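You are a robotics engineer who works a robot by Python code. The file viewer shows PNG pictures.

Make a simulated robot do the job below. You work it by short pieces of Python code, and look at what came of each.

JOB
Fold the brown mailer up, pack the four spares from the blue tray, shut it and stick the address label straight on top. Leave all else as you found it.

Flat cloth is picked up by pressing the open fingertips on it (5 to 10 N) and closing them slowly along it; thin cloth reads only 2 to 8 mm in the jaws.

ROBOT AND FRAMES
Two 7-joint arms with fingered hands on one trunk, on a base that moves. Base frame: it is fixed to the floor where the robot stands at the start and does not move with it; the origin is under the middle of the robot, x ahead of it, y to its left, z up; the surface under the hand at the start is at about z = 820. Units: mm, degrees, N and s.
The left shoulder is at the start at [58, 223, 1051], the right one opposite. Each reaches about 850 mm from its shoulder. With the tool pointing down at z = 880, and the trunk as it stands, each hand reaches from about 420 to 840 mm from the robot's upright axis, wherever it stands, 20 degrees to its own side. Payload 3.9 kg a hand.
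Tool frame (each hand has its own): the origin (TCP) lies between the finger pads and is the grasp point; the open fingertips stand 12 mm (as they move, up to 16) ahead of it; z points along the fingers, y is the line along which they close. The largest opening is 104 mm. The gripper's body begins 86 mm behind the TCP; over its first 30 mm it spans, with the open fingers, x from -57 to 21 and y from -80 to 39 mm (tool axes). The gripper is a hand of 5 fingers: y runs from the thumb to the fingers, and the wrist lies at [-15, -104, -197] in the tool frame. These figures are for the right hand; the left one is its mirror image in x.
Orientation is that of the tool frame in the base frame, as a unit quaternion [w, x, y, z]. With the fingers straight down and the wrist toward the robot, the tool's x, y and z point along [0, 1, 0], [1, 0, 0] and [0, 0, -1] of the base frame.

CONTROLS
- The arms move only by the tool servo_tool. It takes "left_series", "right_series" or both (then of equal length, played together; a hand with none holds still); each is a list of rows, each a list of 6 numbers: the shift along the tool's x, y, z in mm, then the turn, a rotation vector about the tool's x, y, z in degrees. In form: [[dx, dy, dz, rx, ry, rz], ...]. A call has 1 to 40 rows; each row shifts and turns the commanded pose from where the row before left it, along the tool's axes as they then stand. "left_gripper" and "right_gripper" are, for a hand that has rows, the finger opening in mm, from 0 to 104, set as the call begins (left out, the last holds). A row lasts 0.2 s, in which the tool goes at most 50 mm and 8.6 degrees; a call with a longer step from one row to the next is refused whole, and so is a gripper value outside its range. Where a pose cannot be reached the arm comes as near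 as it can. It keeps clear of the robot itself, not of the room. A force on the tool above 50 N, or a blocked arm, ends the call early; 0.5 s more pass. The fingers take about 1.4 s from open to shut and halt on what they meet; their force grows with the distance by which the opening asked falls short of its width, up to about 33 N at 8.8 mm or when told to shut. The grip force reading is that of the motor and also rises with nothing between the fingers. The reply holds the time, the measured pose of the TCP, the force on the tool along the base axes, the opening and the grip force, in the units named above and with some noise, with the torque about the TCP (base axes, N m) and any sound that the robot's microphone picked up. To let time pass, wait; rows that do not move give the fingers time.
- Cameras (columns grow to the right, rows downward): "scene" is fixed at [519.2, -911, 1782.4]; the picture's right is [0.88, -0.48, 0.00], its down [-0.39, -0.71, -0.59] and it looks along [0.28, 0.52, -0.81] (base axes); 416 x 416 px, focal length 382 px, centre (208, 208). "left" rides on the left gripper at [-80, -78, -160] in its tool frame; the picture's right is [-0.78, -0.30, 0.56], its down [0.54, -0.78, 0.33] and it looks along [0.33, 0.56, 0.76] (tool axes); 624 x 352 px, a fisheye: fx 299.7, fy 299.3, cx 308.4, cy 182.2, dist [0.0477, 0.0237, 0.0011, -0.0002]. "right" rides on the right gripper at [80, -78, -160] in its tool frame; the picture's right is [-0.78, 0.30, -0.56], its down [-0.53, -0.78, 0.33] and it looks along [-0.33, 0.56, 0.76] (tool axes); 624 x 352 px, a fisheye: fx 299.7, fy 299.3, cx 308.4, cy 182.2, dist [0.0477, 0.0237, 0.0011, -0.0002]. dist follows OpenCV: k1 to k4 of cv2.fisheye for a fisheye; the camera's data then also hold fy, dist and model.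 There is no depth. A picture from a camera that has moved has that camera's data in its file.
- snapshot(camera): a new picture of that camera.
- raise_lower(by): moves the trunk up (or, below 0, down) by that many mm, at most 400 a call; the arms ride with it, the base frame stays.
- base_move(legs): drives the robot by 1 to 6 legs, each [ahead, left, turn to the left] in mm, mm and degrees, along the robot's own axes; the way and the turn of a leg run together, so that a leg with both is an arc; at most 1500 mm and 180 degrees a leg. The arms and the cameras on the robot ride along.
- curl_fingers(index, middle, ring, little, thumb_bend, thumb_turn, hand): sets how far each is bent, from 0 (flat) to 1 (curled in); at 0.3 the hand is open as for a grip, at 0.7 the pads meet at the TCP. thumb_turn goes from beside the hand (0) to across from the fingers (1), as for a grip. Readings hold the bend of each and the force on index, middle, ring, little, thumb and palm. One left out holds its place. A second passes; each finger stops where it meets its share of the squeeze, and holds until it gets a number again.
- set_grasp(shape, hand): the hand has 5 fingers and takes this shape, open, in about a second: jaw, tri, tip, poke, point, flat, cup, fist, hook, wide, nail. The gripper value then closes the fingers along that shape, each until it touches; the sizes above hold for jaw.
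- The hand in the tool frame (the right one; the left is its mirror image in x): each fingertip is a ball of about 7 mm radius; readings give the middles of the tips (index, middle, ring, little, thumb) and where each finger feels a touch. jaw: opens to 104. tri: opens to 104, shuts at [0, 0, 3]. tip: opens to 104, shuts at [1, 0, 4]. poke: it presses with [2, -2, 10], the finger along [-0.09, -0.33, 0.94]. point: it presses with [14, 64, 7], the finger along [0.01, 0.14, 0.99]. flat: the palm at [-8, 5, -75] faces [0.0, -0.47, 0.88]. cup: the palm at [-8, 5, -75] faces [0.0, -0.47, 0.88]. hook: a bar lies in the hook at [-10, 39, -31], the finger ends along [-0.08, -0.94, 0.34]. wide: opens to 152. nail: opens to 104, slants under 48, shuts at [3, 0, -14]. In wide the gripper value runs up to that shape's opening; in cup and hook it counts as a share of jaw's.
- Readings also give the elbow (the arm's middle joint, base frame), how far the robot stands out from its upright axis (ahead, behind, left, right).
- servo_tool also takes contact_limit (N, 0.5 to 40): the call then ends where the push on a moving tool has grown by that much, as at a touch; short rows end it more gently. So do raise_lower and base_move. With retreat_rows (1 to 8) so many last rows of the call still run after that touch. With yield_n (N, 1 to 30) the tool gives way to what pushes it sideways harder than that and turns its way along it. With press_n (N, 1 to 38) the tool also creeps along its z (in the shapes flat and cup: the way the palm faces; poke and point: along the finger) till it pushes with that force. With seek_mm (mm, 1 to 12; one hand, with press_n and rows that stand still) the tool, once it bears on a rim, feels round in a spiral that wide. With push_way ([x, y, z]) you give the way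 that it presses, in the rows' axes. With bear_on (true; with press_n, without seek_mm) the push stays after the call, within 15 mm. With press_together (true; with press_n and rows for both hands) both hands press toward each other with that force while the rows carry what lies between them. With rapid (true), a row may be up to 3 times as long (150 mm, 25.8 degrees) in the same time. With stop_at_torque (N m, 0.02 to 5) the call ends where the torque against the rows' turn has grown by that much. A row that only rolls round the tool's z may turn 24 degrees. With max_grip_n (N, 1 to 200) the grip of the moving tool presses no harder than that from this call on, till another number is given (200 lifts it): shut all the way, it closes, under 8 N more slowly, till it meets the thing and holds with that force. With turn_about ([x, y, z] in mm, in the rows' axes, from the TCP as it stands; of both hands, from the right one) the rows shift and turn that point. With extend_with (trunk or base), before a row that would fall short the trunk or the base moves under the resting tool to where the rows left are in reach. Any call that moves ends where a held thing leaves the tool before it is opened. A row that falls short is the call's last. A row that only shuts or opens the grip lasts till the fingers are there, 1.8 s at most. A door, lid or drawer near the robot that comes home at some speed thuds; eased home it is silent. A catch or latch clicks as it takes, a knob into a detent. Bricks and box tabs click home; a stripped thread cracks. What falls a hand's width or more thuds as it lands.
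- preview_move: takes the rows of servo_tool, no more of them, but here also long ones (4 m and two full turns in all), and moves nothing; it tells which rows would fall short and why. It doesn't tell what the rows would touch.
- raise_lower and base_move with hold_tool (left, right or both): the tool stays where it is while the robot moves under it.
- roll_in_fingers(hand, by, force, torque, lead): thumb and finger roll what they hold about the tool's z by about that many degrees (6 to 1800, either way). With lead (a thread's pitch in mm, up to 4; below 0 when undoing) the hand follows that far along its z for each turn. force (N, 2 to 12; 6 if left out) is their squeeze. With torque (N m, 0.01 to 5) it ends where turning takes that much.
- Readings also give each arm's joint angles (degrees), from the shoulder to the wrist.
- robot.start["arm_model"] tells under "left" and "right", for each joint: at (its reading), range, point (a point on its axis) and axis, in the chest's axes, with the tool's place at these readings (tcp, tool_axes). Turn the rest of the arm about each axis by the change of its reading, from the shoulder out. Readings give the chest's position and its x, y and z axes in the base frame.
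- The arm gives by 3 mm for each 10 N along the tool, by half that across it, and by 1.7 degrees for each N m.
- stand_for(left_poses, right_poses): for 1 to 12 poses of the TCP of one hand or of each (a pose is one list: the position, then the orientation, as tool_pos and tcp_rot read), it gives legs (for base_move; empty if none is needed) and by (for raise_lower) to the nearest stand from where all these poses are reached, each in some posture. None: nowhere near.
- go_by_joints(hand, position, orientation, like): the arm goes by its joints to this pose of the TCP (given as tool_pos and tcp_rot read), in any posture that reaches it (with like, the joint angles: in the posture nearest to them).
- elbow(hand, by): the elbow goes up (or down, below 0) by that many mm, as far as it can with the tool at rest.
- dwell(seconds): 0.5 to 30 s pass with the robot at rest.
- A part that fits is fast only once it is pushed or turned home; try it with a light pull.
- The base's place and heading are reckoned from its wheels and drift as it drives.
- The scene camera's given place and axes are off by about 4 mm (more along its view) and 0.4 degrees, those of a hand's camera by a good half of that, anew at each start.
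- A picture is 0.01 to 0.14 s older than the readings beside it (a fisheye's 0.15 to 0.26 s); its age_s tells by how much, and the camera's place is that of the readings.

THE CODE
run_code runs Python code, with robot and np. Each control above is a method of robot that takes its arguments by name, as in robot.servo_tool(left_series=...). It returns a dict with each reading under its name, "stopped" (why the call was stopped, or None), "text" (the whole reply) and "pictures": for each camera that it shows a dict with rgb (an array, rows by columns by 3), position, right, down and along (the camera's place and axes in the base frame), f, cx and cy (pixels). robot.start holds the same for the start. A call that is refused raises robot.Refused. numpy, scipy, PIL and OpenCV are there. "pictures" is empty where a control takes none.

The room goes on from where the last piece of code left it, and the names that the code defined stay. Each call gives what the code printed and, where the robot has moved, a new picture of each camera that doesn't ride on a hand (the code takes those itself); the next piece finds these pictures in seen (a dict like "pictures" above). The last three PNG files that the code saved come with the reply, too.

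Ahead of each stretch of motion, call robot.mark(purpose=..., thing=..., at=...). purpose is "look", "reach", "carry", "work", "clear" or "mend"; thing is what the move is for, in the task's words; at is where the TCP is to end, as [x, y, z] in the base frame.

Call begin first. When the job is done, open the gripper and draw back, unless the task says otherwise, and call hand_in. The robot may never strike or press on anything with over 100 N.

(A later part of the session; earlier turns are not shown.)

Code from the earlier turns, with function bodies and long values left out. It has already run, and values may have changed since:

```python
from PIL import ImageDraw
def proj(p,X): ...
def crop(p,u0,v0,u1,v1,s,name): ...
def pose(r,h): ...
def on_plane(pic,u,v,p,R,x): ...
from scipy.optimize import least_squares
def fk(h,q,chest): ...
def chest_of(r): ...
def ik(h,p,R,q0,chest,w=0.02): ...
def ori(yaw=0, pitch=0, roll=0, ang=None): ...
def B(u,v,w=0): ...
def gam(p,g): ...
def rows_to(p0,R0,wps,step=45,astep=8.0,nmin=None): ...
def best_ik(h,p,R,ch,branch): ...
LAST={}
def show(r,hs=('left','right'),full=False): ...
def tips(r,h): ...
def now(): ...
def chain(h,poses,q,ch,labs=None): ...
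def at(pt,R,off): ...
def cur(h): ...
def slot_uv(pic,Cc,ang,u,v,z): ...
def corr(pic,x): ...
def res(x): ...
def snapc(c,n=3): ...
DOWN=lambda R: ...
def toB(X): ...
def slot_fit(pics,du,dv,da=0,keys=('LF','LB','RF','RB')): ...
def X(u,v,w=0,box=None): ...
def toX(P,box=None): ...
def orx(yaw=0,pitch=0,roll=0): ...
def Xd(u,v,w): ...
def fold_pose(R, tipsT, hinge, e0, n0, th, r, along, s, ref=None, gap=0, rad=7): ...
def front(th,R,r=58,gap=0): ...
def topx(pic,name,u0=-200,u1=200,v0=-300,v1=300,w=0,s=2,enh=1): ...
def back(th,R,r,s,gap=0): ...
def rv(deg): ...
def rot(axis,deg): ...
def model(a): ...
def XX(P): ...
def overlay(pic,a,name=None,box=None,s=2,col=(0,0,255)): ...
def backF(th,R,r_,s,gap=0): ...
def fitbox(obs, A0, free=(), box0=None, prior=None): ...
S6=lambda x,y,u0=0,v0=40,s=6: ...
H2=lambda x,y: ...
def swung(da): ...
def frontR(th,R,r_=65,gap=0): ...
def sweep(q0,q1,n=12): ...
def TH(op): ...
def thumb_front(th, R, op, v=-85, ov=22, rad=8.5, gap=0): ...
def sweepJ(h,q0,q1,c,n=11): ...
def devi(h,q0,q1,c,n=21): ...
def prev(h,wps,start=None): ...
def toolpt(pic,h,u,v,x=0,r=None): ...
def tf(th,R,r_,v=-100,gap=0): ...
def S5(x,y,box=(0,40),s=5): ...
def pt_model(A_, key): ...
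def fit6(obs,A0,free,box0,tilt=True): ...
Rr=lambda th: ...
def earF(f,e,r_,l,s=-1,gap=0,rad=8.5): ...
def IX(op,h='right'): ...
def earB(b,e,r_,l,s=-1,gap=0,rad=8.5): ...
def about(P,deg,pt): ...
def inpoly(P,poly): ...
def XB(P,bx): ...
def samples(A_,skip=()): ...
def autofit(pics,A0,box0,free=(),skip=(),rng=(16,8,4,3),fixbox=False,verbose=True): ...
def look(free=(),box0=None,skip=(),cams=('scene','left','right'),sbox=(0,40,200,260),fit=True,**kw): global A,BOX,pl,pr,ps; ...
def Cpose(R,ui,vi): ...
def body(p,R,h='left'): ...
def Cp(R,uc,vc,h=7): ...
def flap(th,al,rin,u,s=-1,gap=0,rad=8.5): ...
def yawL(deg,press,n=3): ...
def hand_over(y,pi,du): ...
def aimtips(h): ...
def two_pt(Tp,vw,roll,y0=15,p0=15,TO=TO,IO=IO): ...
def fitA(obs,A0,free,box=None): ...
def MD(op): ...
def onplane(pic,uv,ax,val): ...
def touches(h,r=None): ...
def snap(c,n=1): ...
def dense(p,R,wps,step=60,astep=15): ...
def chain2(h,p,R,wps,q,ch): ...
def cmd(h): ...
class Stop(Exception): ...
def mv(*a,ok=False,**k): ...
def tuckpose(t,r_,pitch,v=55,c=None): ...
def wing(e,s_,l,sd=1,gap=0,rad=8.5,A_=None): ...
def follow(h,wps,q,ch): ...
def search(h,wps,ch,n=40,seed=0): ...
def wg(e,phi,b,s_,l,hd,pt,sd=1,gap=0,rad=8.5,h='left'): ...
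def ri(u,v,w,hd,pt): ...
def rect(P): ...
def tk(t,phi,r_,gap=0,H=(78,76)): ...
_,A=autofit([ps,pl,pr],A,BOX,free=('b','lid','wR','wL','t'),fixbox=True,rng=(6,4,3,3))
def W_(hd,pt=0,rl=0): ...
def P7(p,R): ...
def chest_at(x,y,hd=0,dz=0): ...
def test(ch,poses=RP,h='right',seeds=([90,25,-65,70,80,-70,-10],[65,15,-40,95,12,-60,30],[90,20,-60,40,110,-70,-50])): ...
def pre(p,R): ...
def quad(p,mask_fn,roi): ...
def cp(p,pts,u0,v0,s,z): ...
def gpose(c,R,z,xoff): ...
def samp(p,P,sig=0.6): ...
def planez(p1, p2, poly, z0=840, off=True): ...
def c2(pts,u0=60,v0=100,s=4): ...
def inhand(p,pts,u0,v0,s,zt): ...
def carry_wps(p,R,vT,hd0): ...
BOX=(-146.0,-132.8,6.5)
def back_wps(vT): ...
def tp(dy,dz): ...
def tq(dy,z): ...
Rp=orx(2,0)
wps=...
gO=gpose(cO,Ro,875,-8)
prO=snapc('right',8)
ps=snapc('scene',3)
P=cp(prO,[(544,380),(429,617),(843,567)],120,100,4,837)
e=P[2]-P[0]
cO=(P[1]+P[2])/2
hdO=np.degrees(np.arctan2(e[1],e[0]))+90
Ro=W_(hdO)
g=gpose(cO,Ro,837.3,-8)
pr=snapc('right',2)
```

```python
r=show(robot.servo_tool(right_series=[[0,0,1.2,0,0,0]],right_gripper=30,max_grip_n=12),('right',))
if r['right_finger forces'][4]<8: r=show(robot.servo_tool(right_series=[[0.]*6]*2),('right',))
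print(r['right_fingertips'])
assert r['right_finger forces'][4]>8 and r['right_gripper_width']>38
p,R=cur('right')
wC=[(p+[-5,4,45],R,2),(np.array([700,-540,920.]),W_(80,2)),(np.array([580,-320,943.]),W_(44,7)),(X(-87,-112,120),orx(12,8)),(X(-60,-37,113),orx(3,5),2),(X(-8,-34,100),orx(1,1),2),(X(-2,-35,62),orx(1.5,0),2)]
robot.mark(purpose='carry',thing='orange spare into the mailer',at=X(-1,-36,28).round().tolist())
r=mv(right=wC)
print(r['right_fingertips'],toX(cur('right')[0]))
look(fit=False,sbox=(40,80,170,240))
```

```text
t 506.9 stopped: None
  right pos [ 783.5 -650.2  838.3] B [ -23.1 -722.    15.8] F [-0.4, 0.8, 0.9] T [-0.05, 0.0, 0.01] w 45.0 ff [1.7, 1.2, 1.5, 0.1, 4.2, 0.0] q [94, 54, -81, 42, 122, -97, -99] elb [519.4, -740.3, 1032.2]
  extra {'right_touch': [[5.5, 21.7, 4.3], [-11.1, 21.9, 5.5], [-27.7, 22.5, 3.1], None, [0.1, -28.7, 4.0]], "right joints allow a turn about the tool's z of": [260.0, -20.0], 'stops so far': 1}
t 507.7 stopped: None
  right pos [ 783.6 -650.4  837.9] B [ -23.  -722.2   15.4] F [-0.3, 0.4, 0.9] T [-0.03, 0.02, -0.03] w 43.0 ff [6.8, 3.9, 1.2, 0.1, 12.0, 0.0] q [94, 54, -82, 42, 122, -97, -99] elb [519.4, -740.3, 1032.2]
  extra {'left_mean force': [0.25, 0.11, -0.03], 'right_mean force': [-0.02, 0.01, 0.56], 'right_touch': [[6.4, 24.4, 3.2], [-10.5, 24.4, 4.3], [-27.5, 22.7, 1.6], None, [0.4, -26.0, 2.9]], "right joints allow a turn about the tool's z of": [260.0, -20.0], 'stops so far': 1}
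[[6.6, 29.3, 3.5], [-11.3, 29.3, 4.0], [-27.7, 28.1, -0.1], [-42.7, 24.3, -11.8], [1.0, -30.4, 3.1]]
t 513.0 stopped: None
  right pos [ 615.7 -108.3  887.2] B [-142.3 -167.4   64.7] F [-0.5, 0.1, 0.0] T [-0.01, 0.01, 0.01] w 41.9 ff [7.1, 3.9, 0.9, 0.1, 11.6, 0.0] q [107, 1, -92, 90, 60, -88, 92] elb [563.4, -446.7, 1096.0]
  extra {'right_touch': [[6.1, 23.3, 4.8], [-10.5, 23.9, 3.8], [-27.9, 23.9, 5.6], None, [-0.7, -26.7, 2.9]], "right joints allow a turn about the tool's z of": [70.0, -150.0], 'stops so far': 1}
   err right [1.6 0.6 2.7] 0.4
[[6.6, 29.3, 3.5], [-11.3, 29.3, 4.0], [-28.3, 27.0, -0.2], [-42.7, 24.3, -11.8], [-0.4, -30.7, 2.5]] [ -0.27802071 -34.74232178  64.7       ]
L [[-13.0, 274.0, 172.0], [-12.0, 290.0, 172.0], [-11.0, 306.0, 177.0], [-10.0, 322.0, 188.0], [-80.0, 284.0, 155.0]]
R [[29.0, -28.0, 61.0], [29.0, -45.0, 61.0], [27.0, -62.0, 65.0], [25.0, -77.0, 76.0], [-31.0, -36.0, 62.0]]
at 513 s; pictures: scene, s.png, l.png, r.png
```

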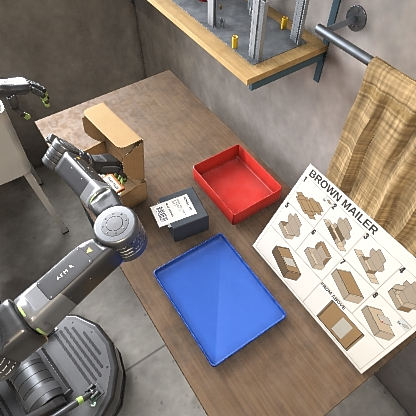

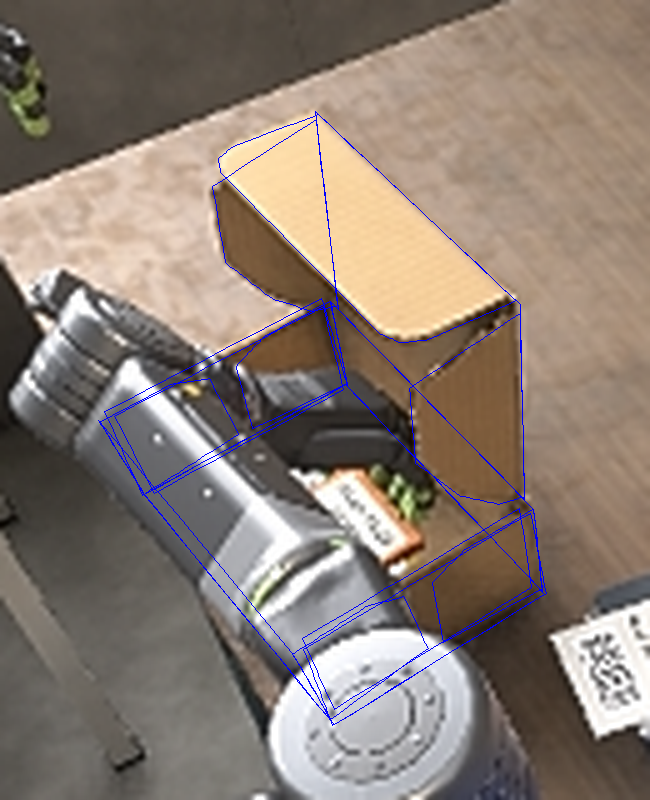

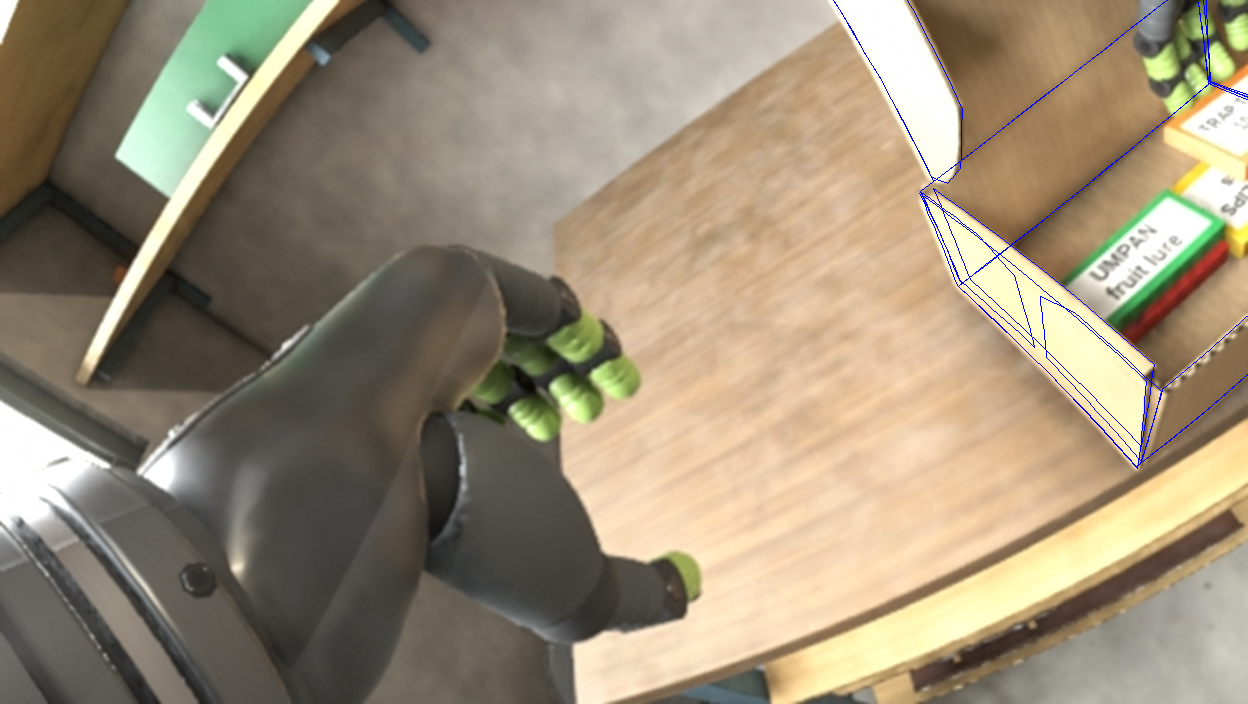

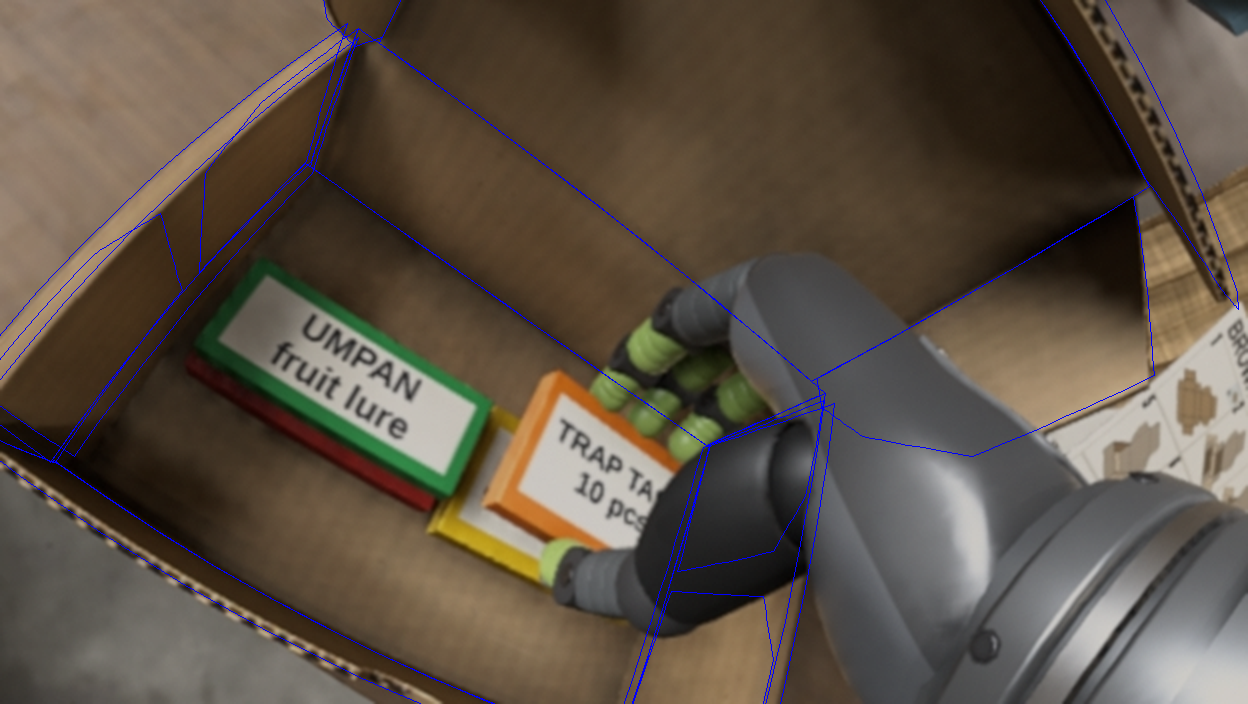

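```python
Rp=orx(1.5,0)
r=mv(right=[(X(-1,-35,40),Rp,2)])
r=mv(right=[(X(-1,-35,24),Rp,5)],contact_limit=2.5,ok=True)
print(toX(cur('right')[0]))
robot.mark(purpose='clear',thing='orange spare',at=X(-10,-34,102).round().tolist())
r=show(robot.servo_tool(right_series=[[0.]*6],right_gripper=64),('right',))
look(fit=False,sbox=(40,80,170,240))
```

```text
t 513.8 stopped: None
  right pos [ 614.4 -109.5  862.3] B [-143.7 -168.4   39.8] F [0.1, -0.4, -1.0] T [0.01, 0.01, 0.02] w 42.0 ff [7.0, 4.2, 0.8, 0.1, 11.8, 0.0] q [104, 1, -94, 90, 58, -87, 92] elb [566.3, -446.4, 1080.8]
  extra {'right_touch': [[5.8, 23.9, 4.4], [-10.6, 24.4, 4.5], [-26.8, 23.8, 4.7], None, [0.5, -26.1, 2.6]], "right joints allow a turn about the tool's z of": [70.0, -150.0], 'stops so far': 1}
   err right [-0.6 -0.8 -0.2] 0.4
t 515.3 stopped: stopped in row 5 (right hand): the force on the tool changed by as much as was asked; the commanded pose now lies on the row's line, as far along as the tool got
  right pos [ 617.  -109.1  851.9] B [-141.1 -168.3   29.4] F [-0.2, 0.0, 0.7] T [-0.01, -0.04, 0.02] w 42.9 ff [6.4, 4.8, 1.6, 0.0, 12.3, 0.0] q [103, 1, -95, 90, 57, -86, 93] elb [566.4, -447.7, 1073.3]
  extra {'right_touch': [[6.3, 23.5, 3.5], [-11.0, 24.5, 4.2], [-26.8, 23.8, 3.0], None, [-1.1, -25.1, 2.7]], "right joints allow a turn about the tool's z of": [70.0, -150.0], 'stops so far': 1, 'stopped in row 5 (right hand)': "the force on the tool changed by as much as was asked; the commanded pose now lies on the row's line, as far along as the tool got"}
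   err right [ 2.  -0.4  5.4] 0.3
[  0.83503402 -35.78688349  29.4       ]
t 516.6 stopped: None
  right pos [ 616.9 -108.9  851.8] B [-141.2 -168.1   29.3] F [-1.0, 0.1, 0.5] T [-0.01, 0.01, 0.0] w 64.4 ff [0.0, 0.1, 0.0, 0.1, 0.0, 0.1] q [103, 1, -95, 90, 57, -86, 93] elb [566.0, -448.0, 1072.5]
  extra {'left_mean force': [-0.08, 0.03, 0.09], 'right_mean force': [0.12, -0.14, 0.09], "right joints allow a turn about the tool's z of": [70.0, -150.0], 'stops so far': 1}
L [[-13.0, 274.0, 172.0], [-12.0, 290.0, 172.0], [-11.0, 306.0, 177.0], [-10.0, 322.0, 188.0], [-80.0, 284.0, 155.0]]
R [[39.0, -29.0, 25.0], [39.0, -45.0, 26.0], [42.0, -61.0, 29.0], [42.0, -77.0, 41.0], [-40.0, -36.0, 26.0]]
at 517 s; pictures: scene, s.png, l.png, r.png
```

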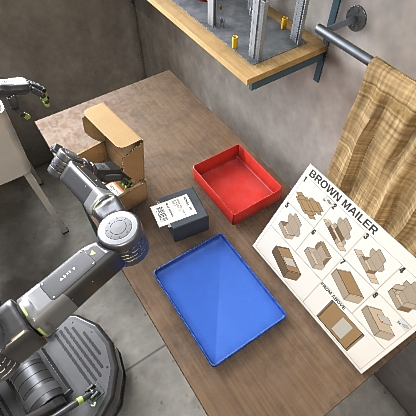

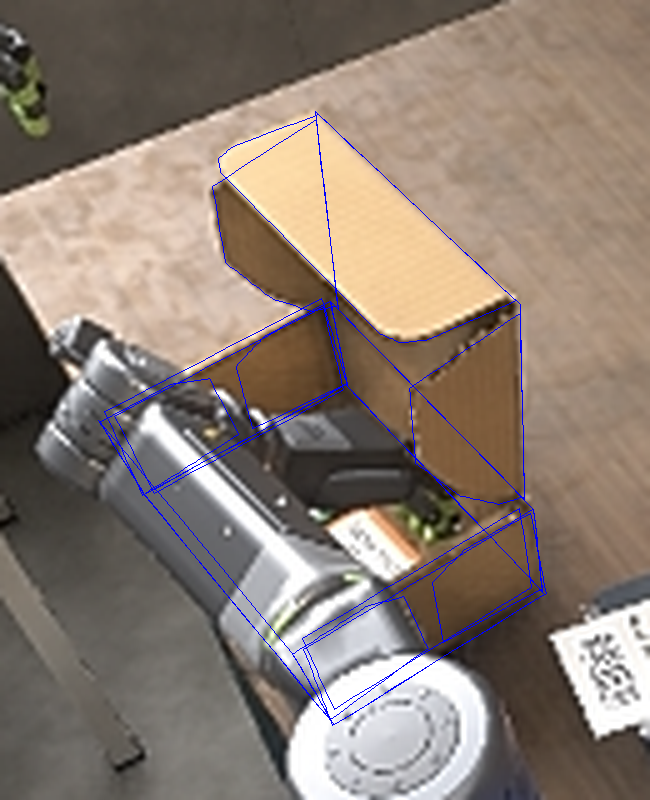

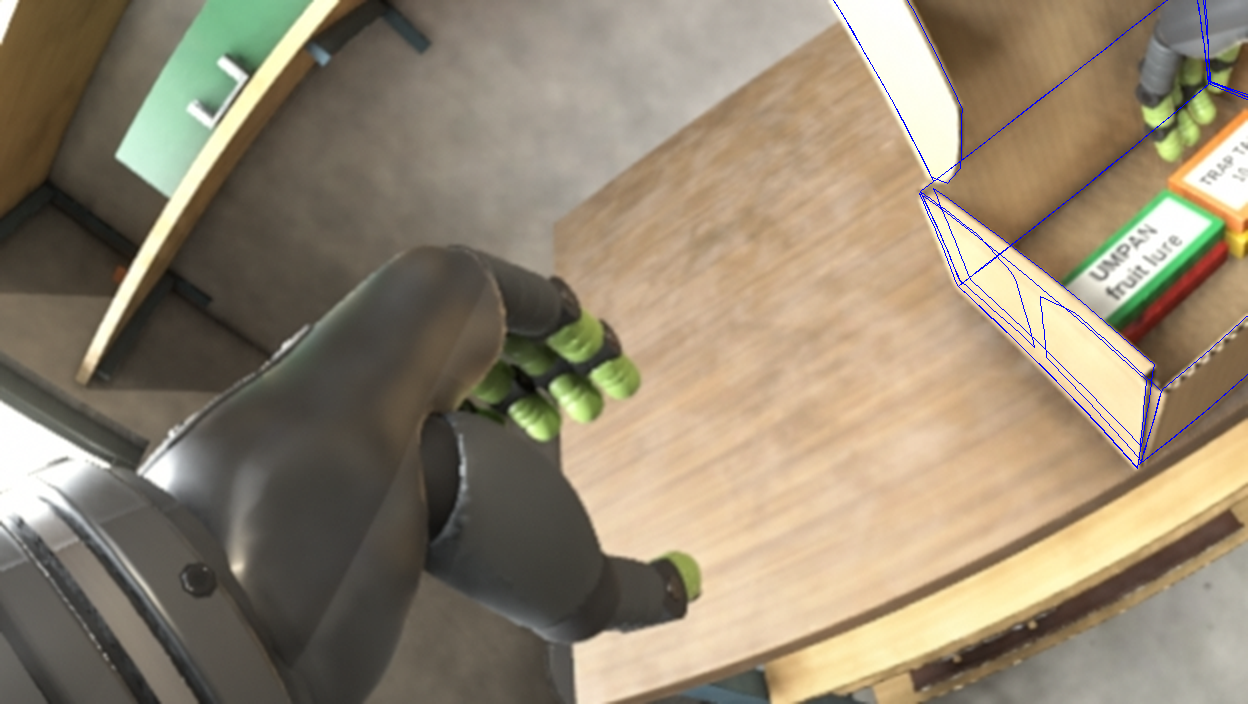

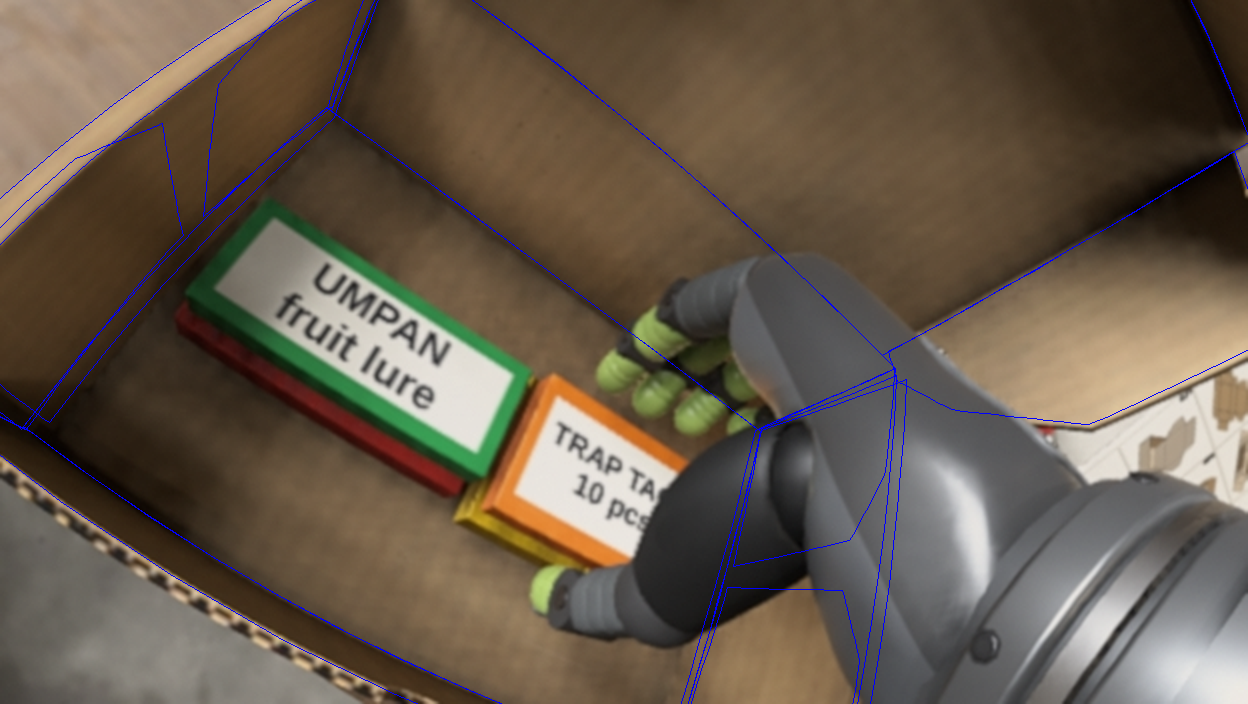

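```python
def leftwall(vc,wc,uc=-5,roll=-32,I=None,T=None):
    I=np.array([-5.5,52,3.5]) if I is None else np.array(I); T=np.array([0,-53,2.3]) if T is None else np.array(T)
    def f(x):
        R=orx(x[0],x[1],roll); d=R@(I-T); return [d@Xd(0,1,0),d[2]]
    x=least_squares(f,[0,0.]).x; R=orx(x[0],x[1],roll)
    return (X(uc,vc,wc)-R@((I+T)/2),R)
def lidpose(phi,a,pt,H=(79,76),gap=0,v=-25,hd=1):
    f=np.radians(phi); d=np.array([-np.sin(f),np.cos(f)]); m=np.array([np.cos(f),np.sin(f)])
    C_=np.array(H)+150*d; I=C_-a*d+(8.6+gap)*m
    wp=ri(I[0],v,I[1],hd,pt); T=toX(wp[0]+wp[1]@TH(38))[[0,2]]; e=T-C_; D=np.linalg.norm(e)
    ang=np.degrees(np.arctan2(-e[1],-e[0])+np.arcsin(min(1,8.6/D))); t=90-phi+ang
    E=C_+74*np.array([-np.cos(np.radians(ang)),-np.sin(np.radians(ang))])
    return wp,dict(I=I.round(),T=T.round(),t=round(t),r=round(D),E=E.round())
LP_=[(-8,18,10,(82,76)),(3,19,15,(79,76)),(15,20,21,(77,76)),(28,21,28,(77,76)),(40,22,34,(77,76)),(50,23,40,(77,76)),(60,24,45,(77,76)),(68,25,45,(77,76)),(76,25,27,(77,76)),(84,25,12,(77,76)),(90,25,8,(77,76))]
wK=[]
for phi,a,pt,H in LP_:
    wp,inf=lidpose(phi,a,pt,H); wK.append(wp+(2,)); print(phi,inf)
wRise=[(X(-2,-35,70),orx(1,0),2),(X(-14,-34,104),orx(1,2),1),(X(-48,-34,135),orx(1,10),1),(X(-52,-32,215),orx(1,14),2)]
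wOver=[(X(-20,-30,256),orx(1,14),2),lidpose(-8,-25,11,(82,76),gap=4)[0]+(3,)]
ch=chest_of(LAST['r'])
chain2('right',*cur('right'),wRise+wOver+wK,np.array(LAST['r']['right_joint angles']),ch)
print('left'); chain2('left',*cur('left'),[leftwall(135,125),leftwall(117,88)],np.array(LAST['r']['left_joint angles']),ch)
prev('right',wRise+wOver+[w[:2] for w in wK])
```

```text
-8 {'I': array([109., 206.]), 'T': array([ 56., 198.]), 't': 137, 'r': 53, 'E': array([ 45., 178.])}
3 {'I': array([ 81., 207.]), 'T': array([ 29., 195.]), 't': 132, 'r': 52, 'E': array([ 19., 173.])}
15 {'I': array([ 52., 204.]), 'T': array([  2., 187.]), 't': 128, 'r': 50, 'E': array([ -6., 162.])}
28 {'I': array([ 24., 194.]), 'T': array([-24., 171.]), 't': 124, 'r': 48, 'E': array([-29., 143.])}
40 {'I': array([  1., 180.]), 'T': array([-44., 152.]), 't': 119, 'r': 46, 'E': array([-46., 122.])}
50 {'I': array([-15., 164.]), 'T': array([-57., 132.]), 't': 116, 'r': 45, 'E': array([-55., 100.])}
60 {'I': array([-28., 146.]), 'T': array([-67., 110.]), 't': 113, 'r': 43, 'E': array([-62.,  78.])}
68 {'I': array([-36., 131.]), 'T': array([-74.,  95.]), 't': 106, 'r': 39, 'E': array([-69.,  59.])}
76 {'I': array([-42., 115.]), 'T': array([-90.,  92.]), 't': 74, 'r': 29, 'E': array([-106.,   48.])}
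84 {'I': array([-46.,  98.]), 'T': array([-99.,  89.]), 't': 32, 'r': 27, 'E': array([-139.,   60.])}
90 {'I': array([-48.,  85.]), 'T': array([-101.,   79.]), 't': 11, 'r': 28, 'E': array([-146.,   61.])}
0 [ 614. -109.  892.] [107   1 -91  89  60 -89  91] 0.0 0.0 elb [ 562. -446. 1094.] wr [ 515. -146. 1090.]
1 [ 602. -110.  926.] [110   1 -89  92  62 -92  92] 0.0 0.0 elb [ 559. -446. 1114.] wr [ 497. -149. 1120.]
2 [ 569. -117.  958.] [114   0 -89 101  59 -98 100] 0.0 0.0 elb [ 552. -442. 1138.] wr [ 438. -162. 1134.]
3 [ 564. -116. 1038.] [ 122    0  -83   99   62 -102   96] 0.0 0.0 elb [ 537. -443. 1180.] wr [ 422. -163. 1204.]
4 [ 595. -108. 1078.] [ 124    0  -81   89   64 -100   87] 0.0 0.0 elb [ 530. -443. 1195.] wr [ 453. -155. 1245.]
5 [ 706.  -86. 1069.] [120  -4 -84  65  62 -87  70] 0.0 0.0 elb [ 534. -423. 1171.] wr [ 573. -131. 1243.]
6 [ 696.  -88. 1027.] [117  -2 -86  71  60 -86  75] 0.0 0.0 elb [ 543. -430. 1153.] wr [ 566. -132. 1204.]
7 [ 669.  -94. 1027.] [118   0 -87  82  56 -89  83] 0.0 0.0 elb [ 546. -442. 1157.] wr [ 524. -141. 1190.]
8 [ 641.  -99. 1021.] [118   1 -89  92  51 -93  92] 0.0 0.0 elb [ 547. -446. 1159.] wr [ 480. -151. 1167.]
9 [ 615. -105. 1008.] [118   0 -92 101  44 -98 100] 0.0 0.0 elb [ 546. -441. 1157.] wr [ 437. -160. 1133.]
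10 [ 593. -109.  991.] [ 117   -2  -96  107   38 -104  108] 0.0 0.0 elb [ 543. -430. 1152.] wr [ 404. -166. 1096.]
11 [ 579. -112.  973.] [ 116   -5 -101  111   33 -109  114] 0.0 0.0 elb [ 540. -414. 1144.] wr [ 380. -172. 1057.]
12 [ 567. -114.  953.] [ 115   -8 -106  113   28 -113  119] 0.0 0.0 elb [ 535. -397. 1132.] wr [ 362. -175. 1019.]
13 [ 560. -116.  938.] [ 113  -10 -108  113   27 -115  121] 0.0 0.0 elb [ 534. -390. 1122.] wr [ 355. -177. 1003.]
14 [ 549. -118.  929.] [ 111   -5  -97  111   40 -108  113] 0.0 0.0 elb [ 547. -415. 1114.] wr [ 375. -172. 1057.]
15 [ 544. -119.  919.] [ 108   -2  -90  107   51 -103  106] 0.0 0.0 elb [ 556. -429. 1101.] wr [ 408. -165. 1090.]
16 [ 543. -119.  907.] [ 106   -1  -89  105   53 -102  104] 0.0 0.0 elb [ 558. -432. 1093.] wr [ 418. -163. 1088.]
left
0 [577.  61. 948.] [ 89  74 -67 107  94 -57  42] 0.0 0.0 elb [ 162.  218. 1040.] wr [ 449.  149. 1110.]
1 [580.  43. 911.] [ 86  74 -70 109  89 -51  46] 0.0 0.0 elb [ 165.  217. 1032.] wr [ 453.  131. 1073.]
every row is in reach
right fingertips at the last pose, as now bent (base frame): [[578.0, -105.0, 908.0], [582.0, -121.0, 908.0], [586.0, -137.0, 912.0], [589.0, -152.0, 924.0], [504.0, -127.0, 898.0]]
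at 517 s; pictures: scene
```

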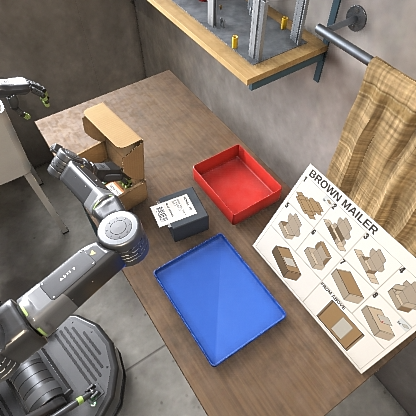

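```python
wLh=[leftwall(150,130),leftwall(122,100)+(3,)]
robot.mark(purpose='reach',thing='lid of the mailer, left hand to the left wall',at=wRise[-1][0].round().tolist())
r=mv(right=wRise,left=wLh,left_gripper=90,max_grip_n=200)
print(r['left_fingertips'])
look(free=('lid','t','wL','wR'),rng=(5,3,3))
print(BOX,A)
```

```text
t 518.7 stopped: None
  left pos [581.1  49.  924.2] B [-162.9   -7.6  101.7] F [-0.4, -0.2, -0.4] T [-0.01, 0.0, -0.03] w 90.6 ff [0.0, 0.1, 0.0, 0.0, 0.1, 0.0] q [86, 74, -67, 109, 91, -54, 45] elb [165.2, 214.7, 1033.6]
  right pos [ 564.7 -114.8 1037.5] B [-193.7 -169.3  215. ] F [0.5, 0.1, -0.2] T [0.04, -0.01, -0.01] w 64.2 ff [0.0, 0.0, 0.0, 0.0, 0.0, 0.0] q [125, -1, -86, 99, 66, -100, 98] elb [529.3, -447.2, 1197.5]
  extra {"left joints allow a turn about the tool's z of": [130.0, -170.0], "right joints allow a turn about the tool's z of": [50.0, -180.0], 'stops so far': 1}
   err left [1.9 0.8 0.7] 0.4
   err right [0.2 1.2 0. ] 0.5
[[-6.0, 51.6, 4.2], [11.0, 52.3, 4.0], [27.0, 53.4, -0.3], [41.9, 49.9, -14.6], [0.7, -53.4, 3.2]]
box [-146.5 -129.     6.3] {'lid': -3.8, 't': 92.7, 'wL': 90.6, 'wR': 87.6} n [87, 109, 116] med res 0.52
L [[49.0, 118.0, 100.0], [49.0, 133.0, 91.0], [49.0, 149.0, 87.0], [44.0, 169.0, 91.0], [-56.0, 118.0, 100.0]]
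R [[-13.0, -28.0, 221.0], [-14.0, -45.0, 221.0], [-12.0, -61.0, 225.0], [-13.0, -76.0, 237.0], [-90.0, -35.0, 202.0]]
(-146.4596449711907, -128.97957598733367, 6.336705889250072) {'b': 86, 'lid': -3.797594960027715, 'f': 84.89473227646968, 'efR': 92, 'ebR': 91, 'ebL': 90, 'oR': 89.10947168472839, 'iR': 180, 'efL': 90, 'oL': 90, 'iL': 180, 't': 92.68629456332663, 'wL': 90.64620806815383, 'wR': 87.61058437558485}
at 519 s; pictures: scene, s.png, l.png, r.png
```

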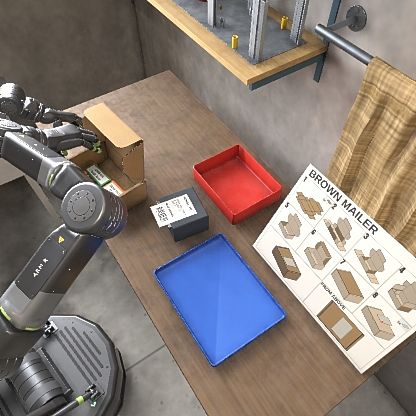

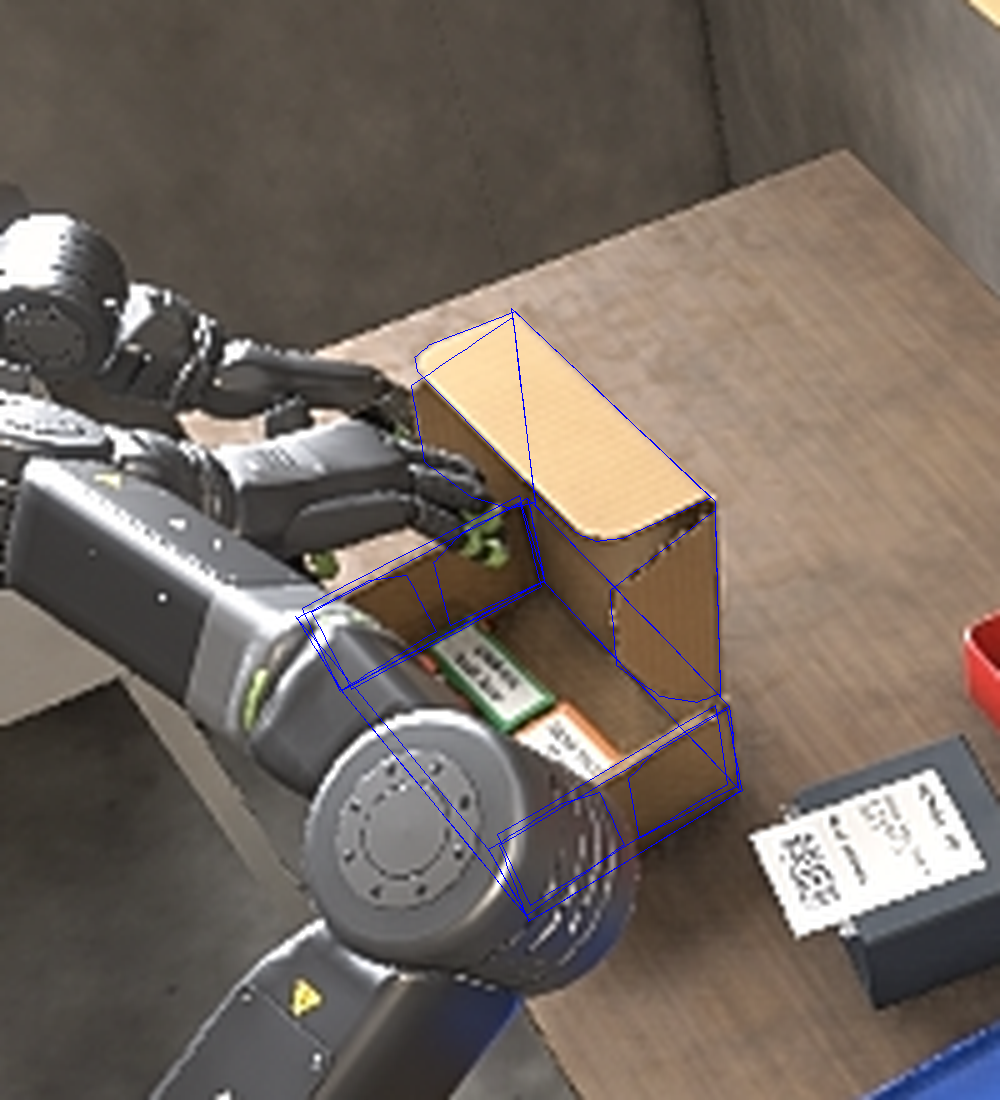

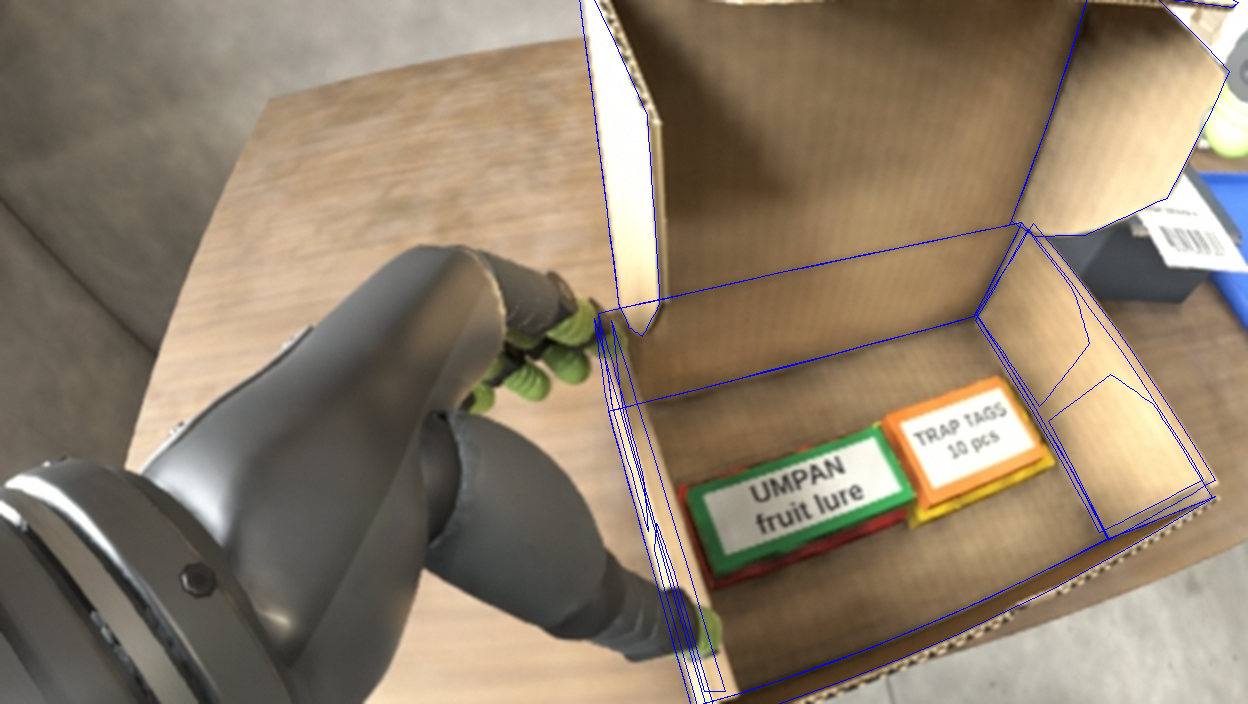

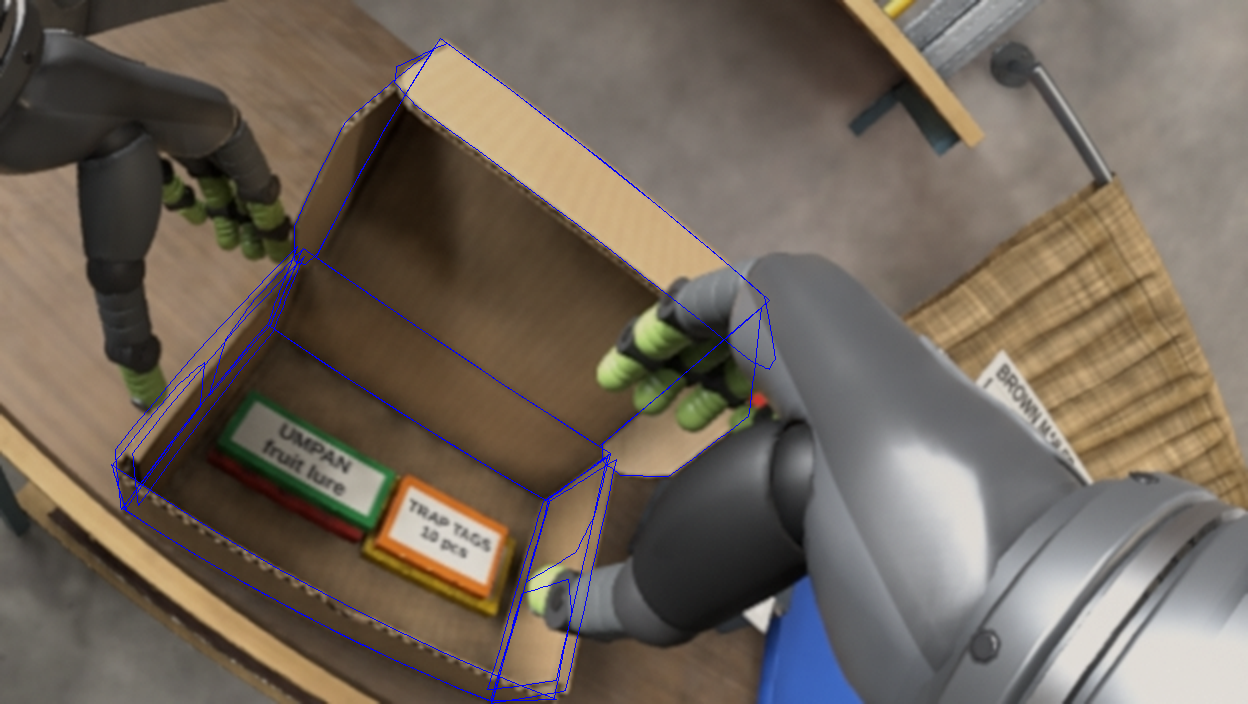

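```python
BOX=(-146.0,-132.8,6.5)
pl=snapc('left',6)
I=crop(pl,280,140,400,352,5,'l.png'); D=ImageDraw.Draw(I)
for v,col in ((110.75,(255,0,0)),(120.25,(0,0,255))):
    for u in np.arange(-75,76,15):
        q=(proj(pl,X(u,v,80))+.5-[280,140])*5; D.ellipse([q[0]-2,q[1]-2,q[0]+2,q[1]+2],fill=col)
for f in tips(LAST['r'],'left')[[0,4]]:
    q=(proj(pl,f)+.5-[280,140])*5; D.ellipse([q[0]-3,q[1]-3,q[0]+3,q[1]+3],fill=(255,0,255))
I.save('l.png'); print(toX(tips(LAST['r'],'left')).round(1).tolist())
```

```text
[[49.3, 121.8, 100.1], [49.0, 136.3, 91.3], [49.1, 152.2, 86.5], [44.6, 172.2, 90.9], [-55.9, 122.3, 99.8]]
at 519 s; pictures: l.png
```

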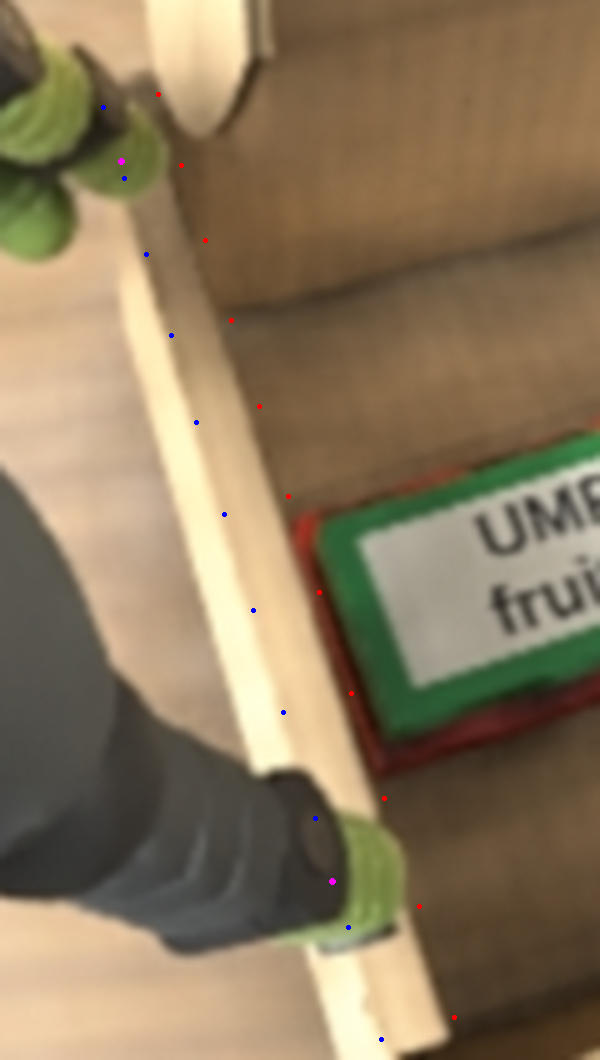

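```python
F=np.array(LAST['r']['left_fingertips'])
lw=leftwall(118,89.5,I=F[0],T=F[4]); lw1=leftwall(118,95,I=F[0],T=F[4])
robot.mark(purpose='reach',thing='lid of the mailer, left hand on the left wall',at=wOver[-1][0].round().tolist())
r=mv(left=[lw1+(2,),lw+(3,)],right=wOver,right_gripper=38)
print(toX(tips(r,'left')).round(1).tolist())
```

```text
t 520.1 stopped: None
  left pos [579.5  44.1 913.7] B [-164.9  -12.3   91.2] F [-0.8, 1.0, -0.5] T [0.02, 0.03, 0.0] w 90.6 ff [0.0, 0.0, 0.2, 0.1, 0.1, 0.0] q [84, 74, -68, 110, 89, -52, 46] elb [165.7, 211.7, 1034.7]
  right pos [ 705.   -85.6 1068. ] B [ -51.4 -152.6  245.5] F [-0.2, -0.5, 0.1] T [0.01, 0.01, 0.03] w 36.0 ff [0.1, 0.0, 0.0, 0.0, 0.0, 0.0] q [122, -4, -86, 66, 64, -86, 71] elb [535.4, -429.5, 1179.1]
  extra {"left joints allow a turn about the tool's z of": [140.0, -170.0], "right joints allow a turn about the tool's z of": [30.0, -100.0], 'stops so far': 1}
   err left [-0.8 -0.6 -0. ] 0.4
   err right [-1.   0.3 -1. ] 0.3
[[46.7, 117.3, 89.6], [46.4, 131.9, 80.8], [46.6, 147.8, 76.0], [42.1, 167.7, 80.4], [-58.5, 117.8, 89.3]]
at 520 s; pictures: scene
```

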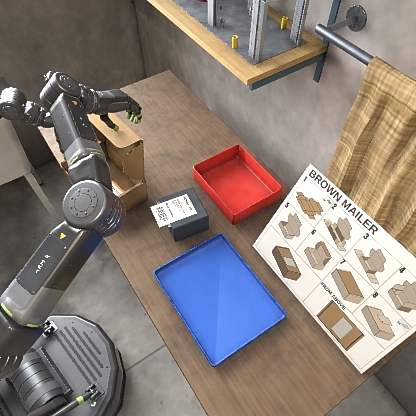

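```python
p,R=cur('left')
robot.mark(purpose='work',thing='hold the mailer by its left wall',at=(p-[0,0,3]).round().tolist())
r=show(robot.servo_tool(left_series=[[0.]*6]*4,press_n=12,push_way=[float(x) for x in R.T@np.array([0,0,-1.])],bear_on=True),('left',))
print(toX(tips(r,'left')).round(1).tolist())
look(fit=False)
```

```text
t 521.5 stopped: None
  left pos [580.4  45.  908.3] B [-163.9  -11.5   85.8] F [1.0, 3.0, 11.9] T [-0.15, 0.46, -0.05] w 91.1 ff [2.0, 0.1, 0.0, 0.1, 9.0, 0.1] q [83, 74, -68, 109, 90, -51, 45] elb [162.7, 214.4, 1030.2]
  extra {'left_mean force': [0.97, 2.19, 7.78], 'left_still pressing with': 12, 'left_touch': [[-4.0, 55.1, 10.2], None, None, None, [3.7, -59.6, 8.7]], 'right_mean force': [-0.06, -0.26, 0.59], 'right_touch': [None, None, None, None, [3.2, -29.8, 12.4]], "left joints allow a turn about the tool's z of": [180.0, -170.0], 'stops so far': 1}
[[47.8, 117.9, 84.2], [47.5, 132.4, 75.3], [47.7, 148.3, 70.4], [43.2, 168.3, 74.6], [-57.7, 117.2, 85.4]]
L [[48.0, 118.0, 84.0], [48.0, 132.0, 75.0], [48.0, 148.0, 70.0], [43.0, 168.0, 75.0], [-58.0, 117.0, 85.0]]
R [[116.0, -25.0, 247.0], [116.0, -41.0, 246.0], [116.0, -57.0, 250.0], [117.0, -72.0, 263.0], [63.0, -31.0, 237.0]]
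at 521 s; pictures: scene, s.png, l.png, r.png
```

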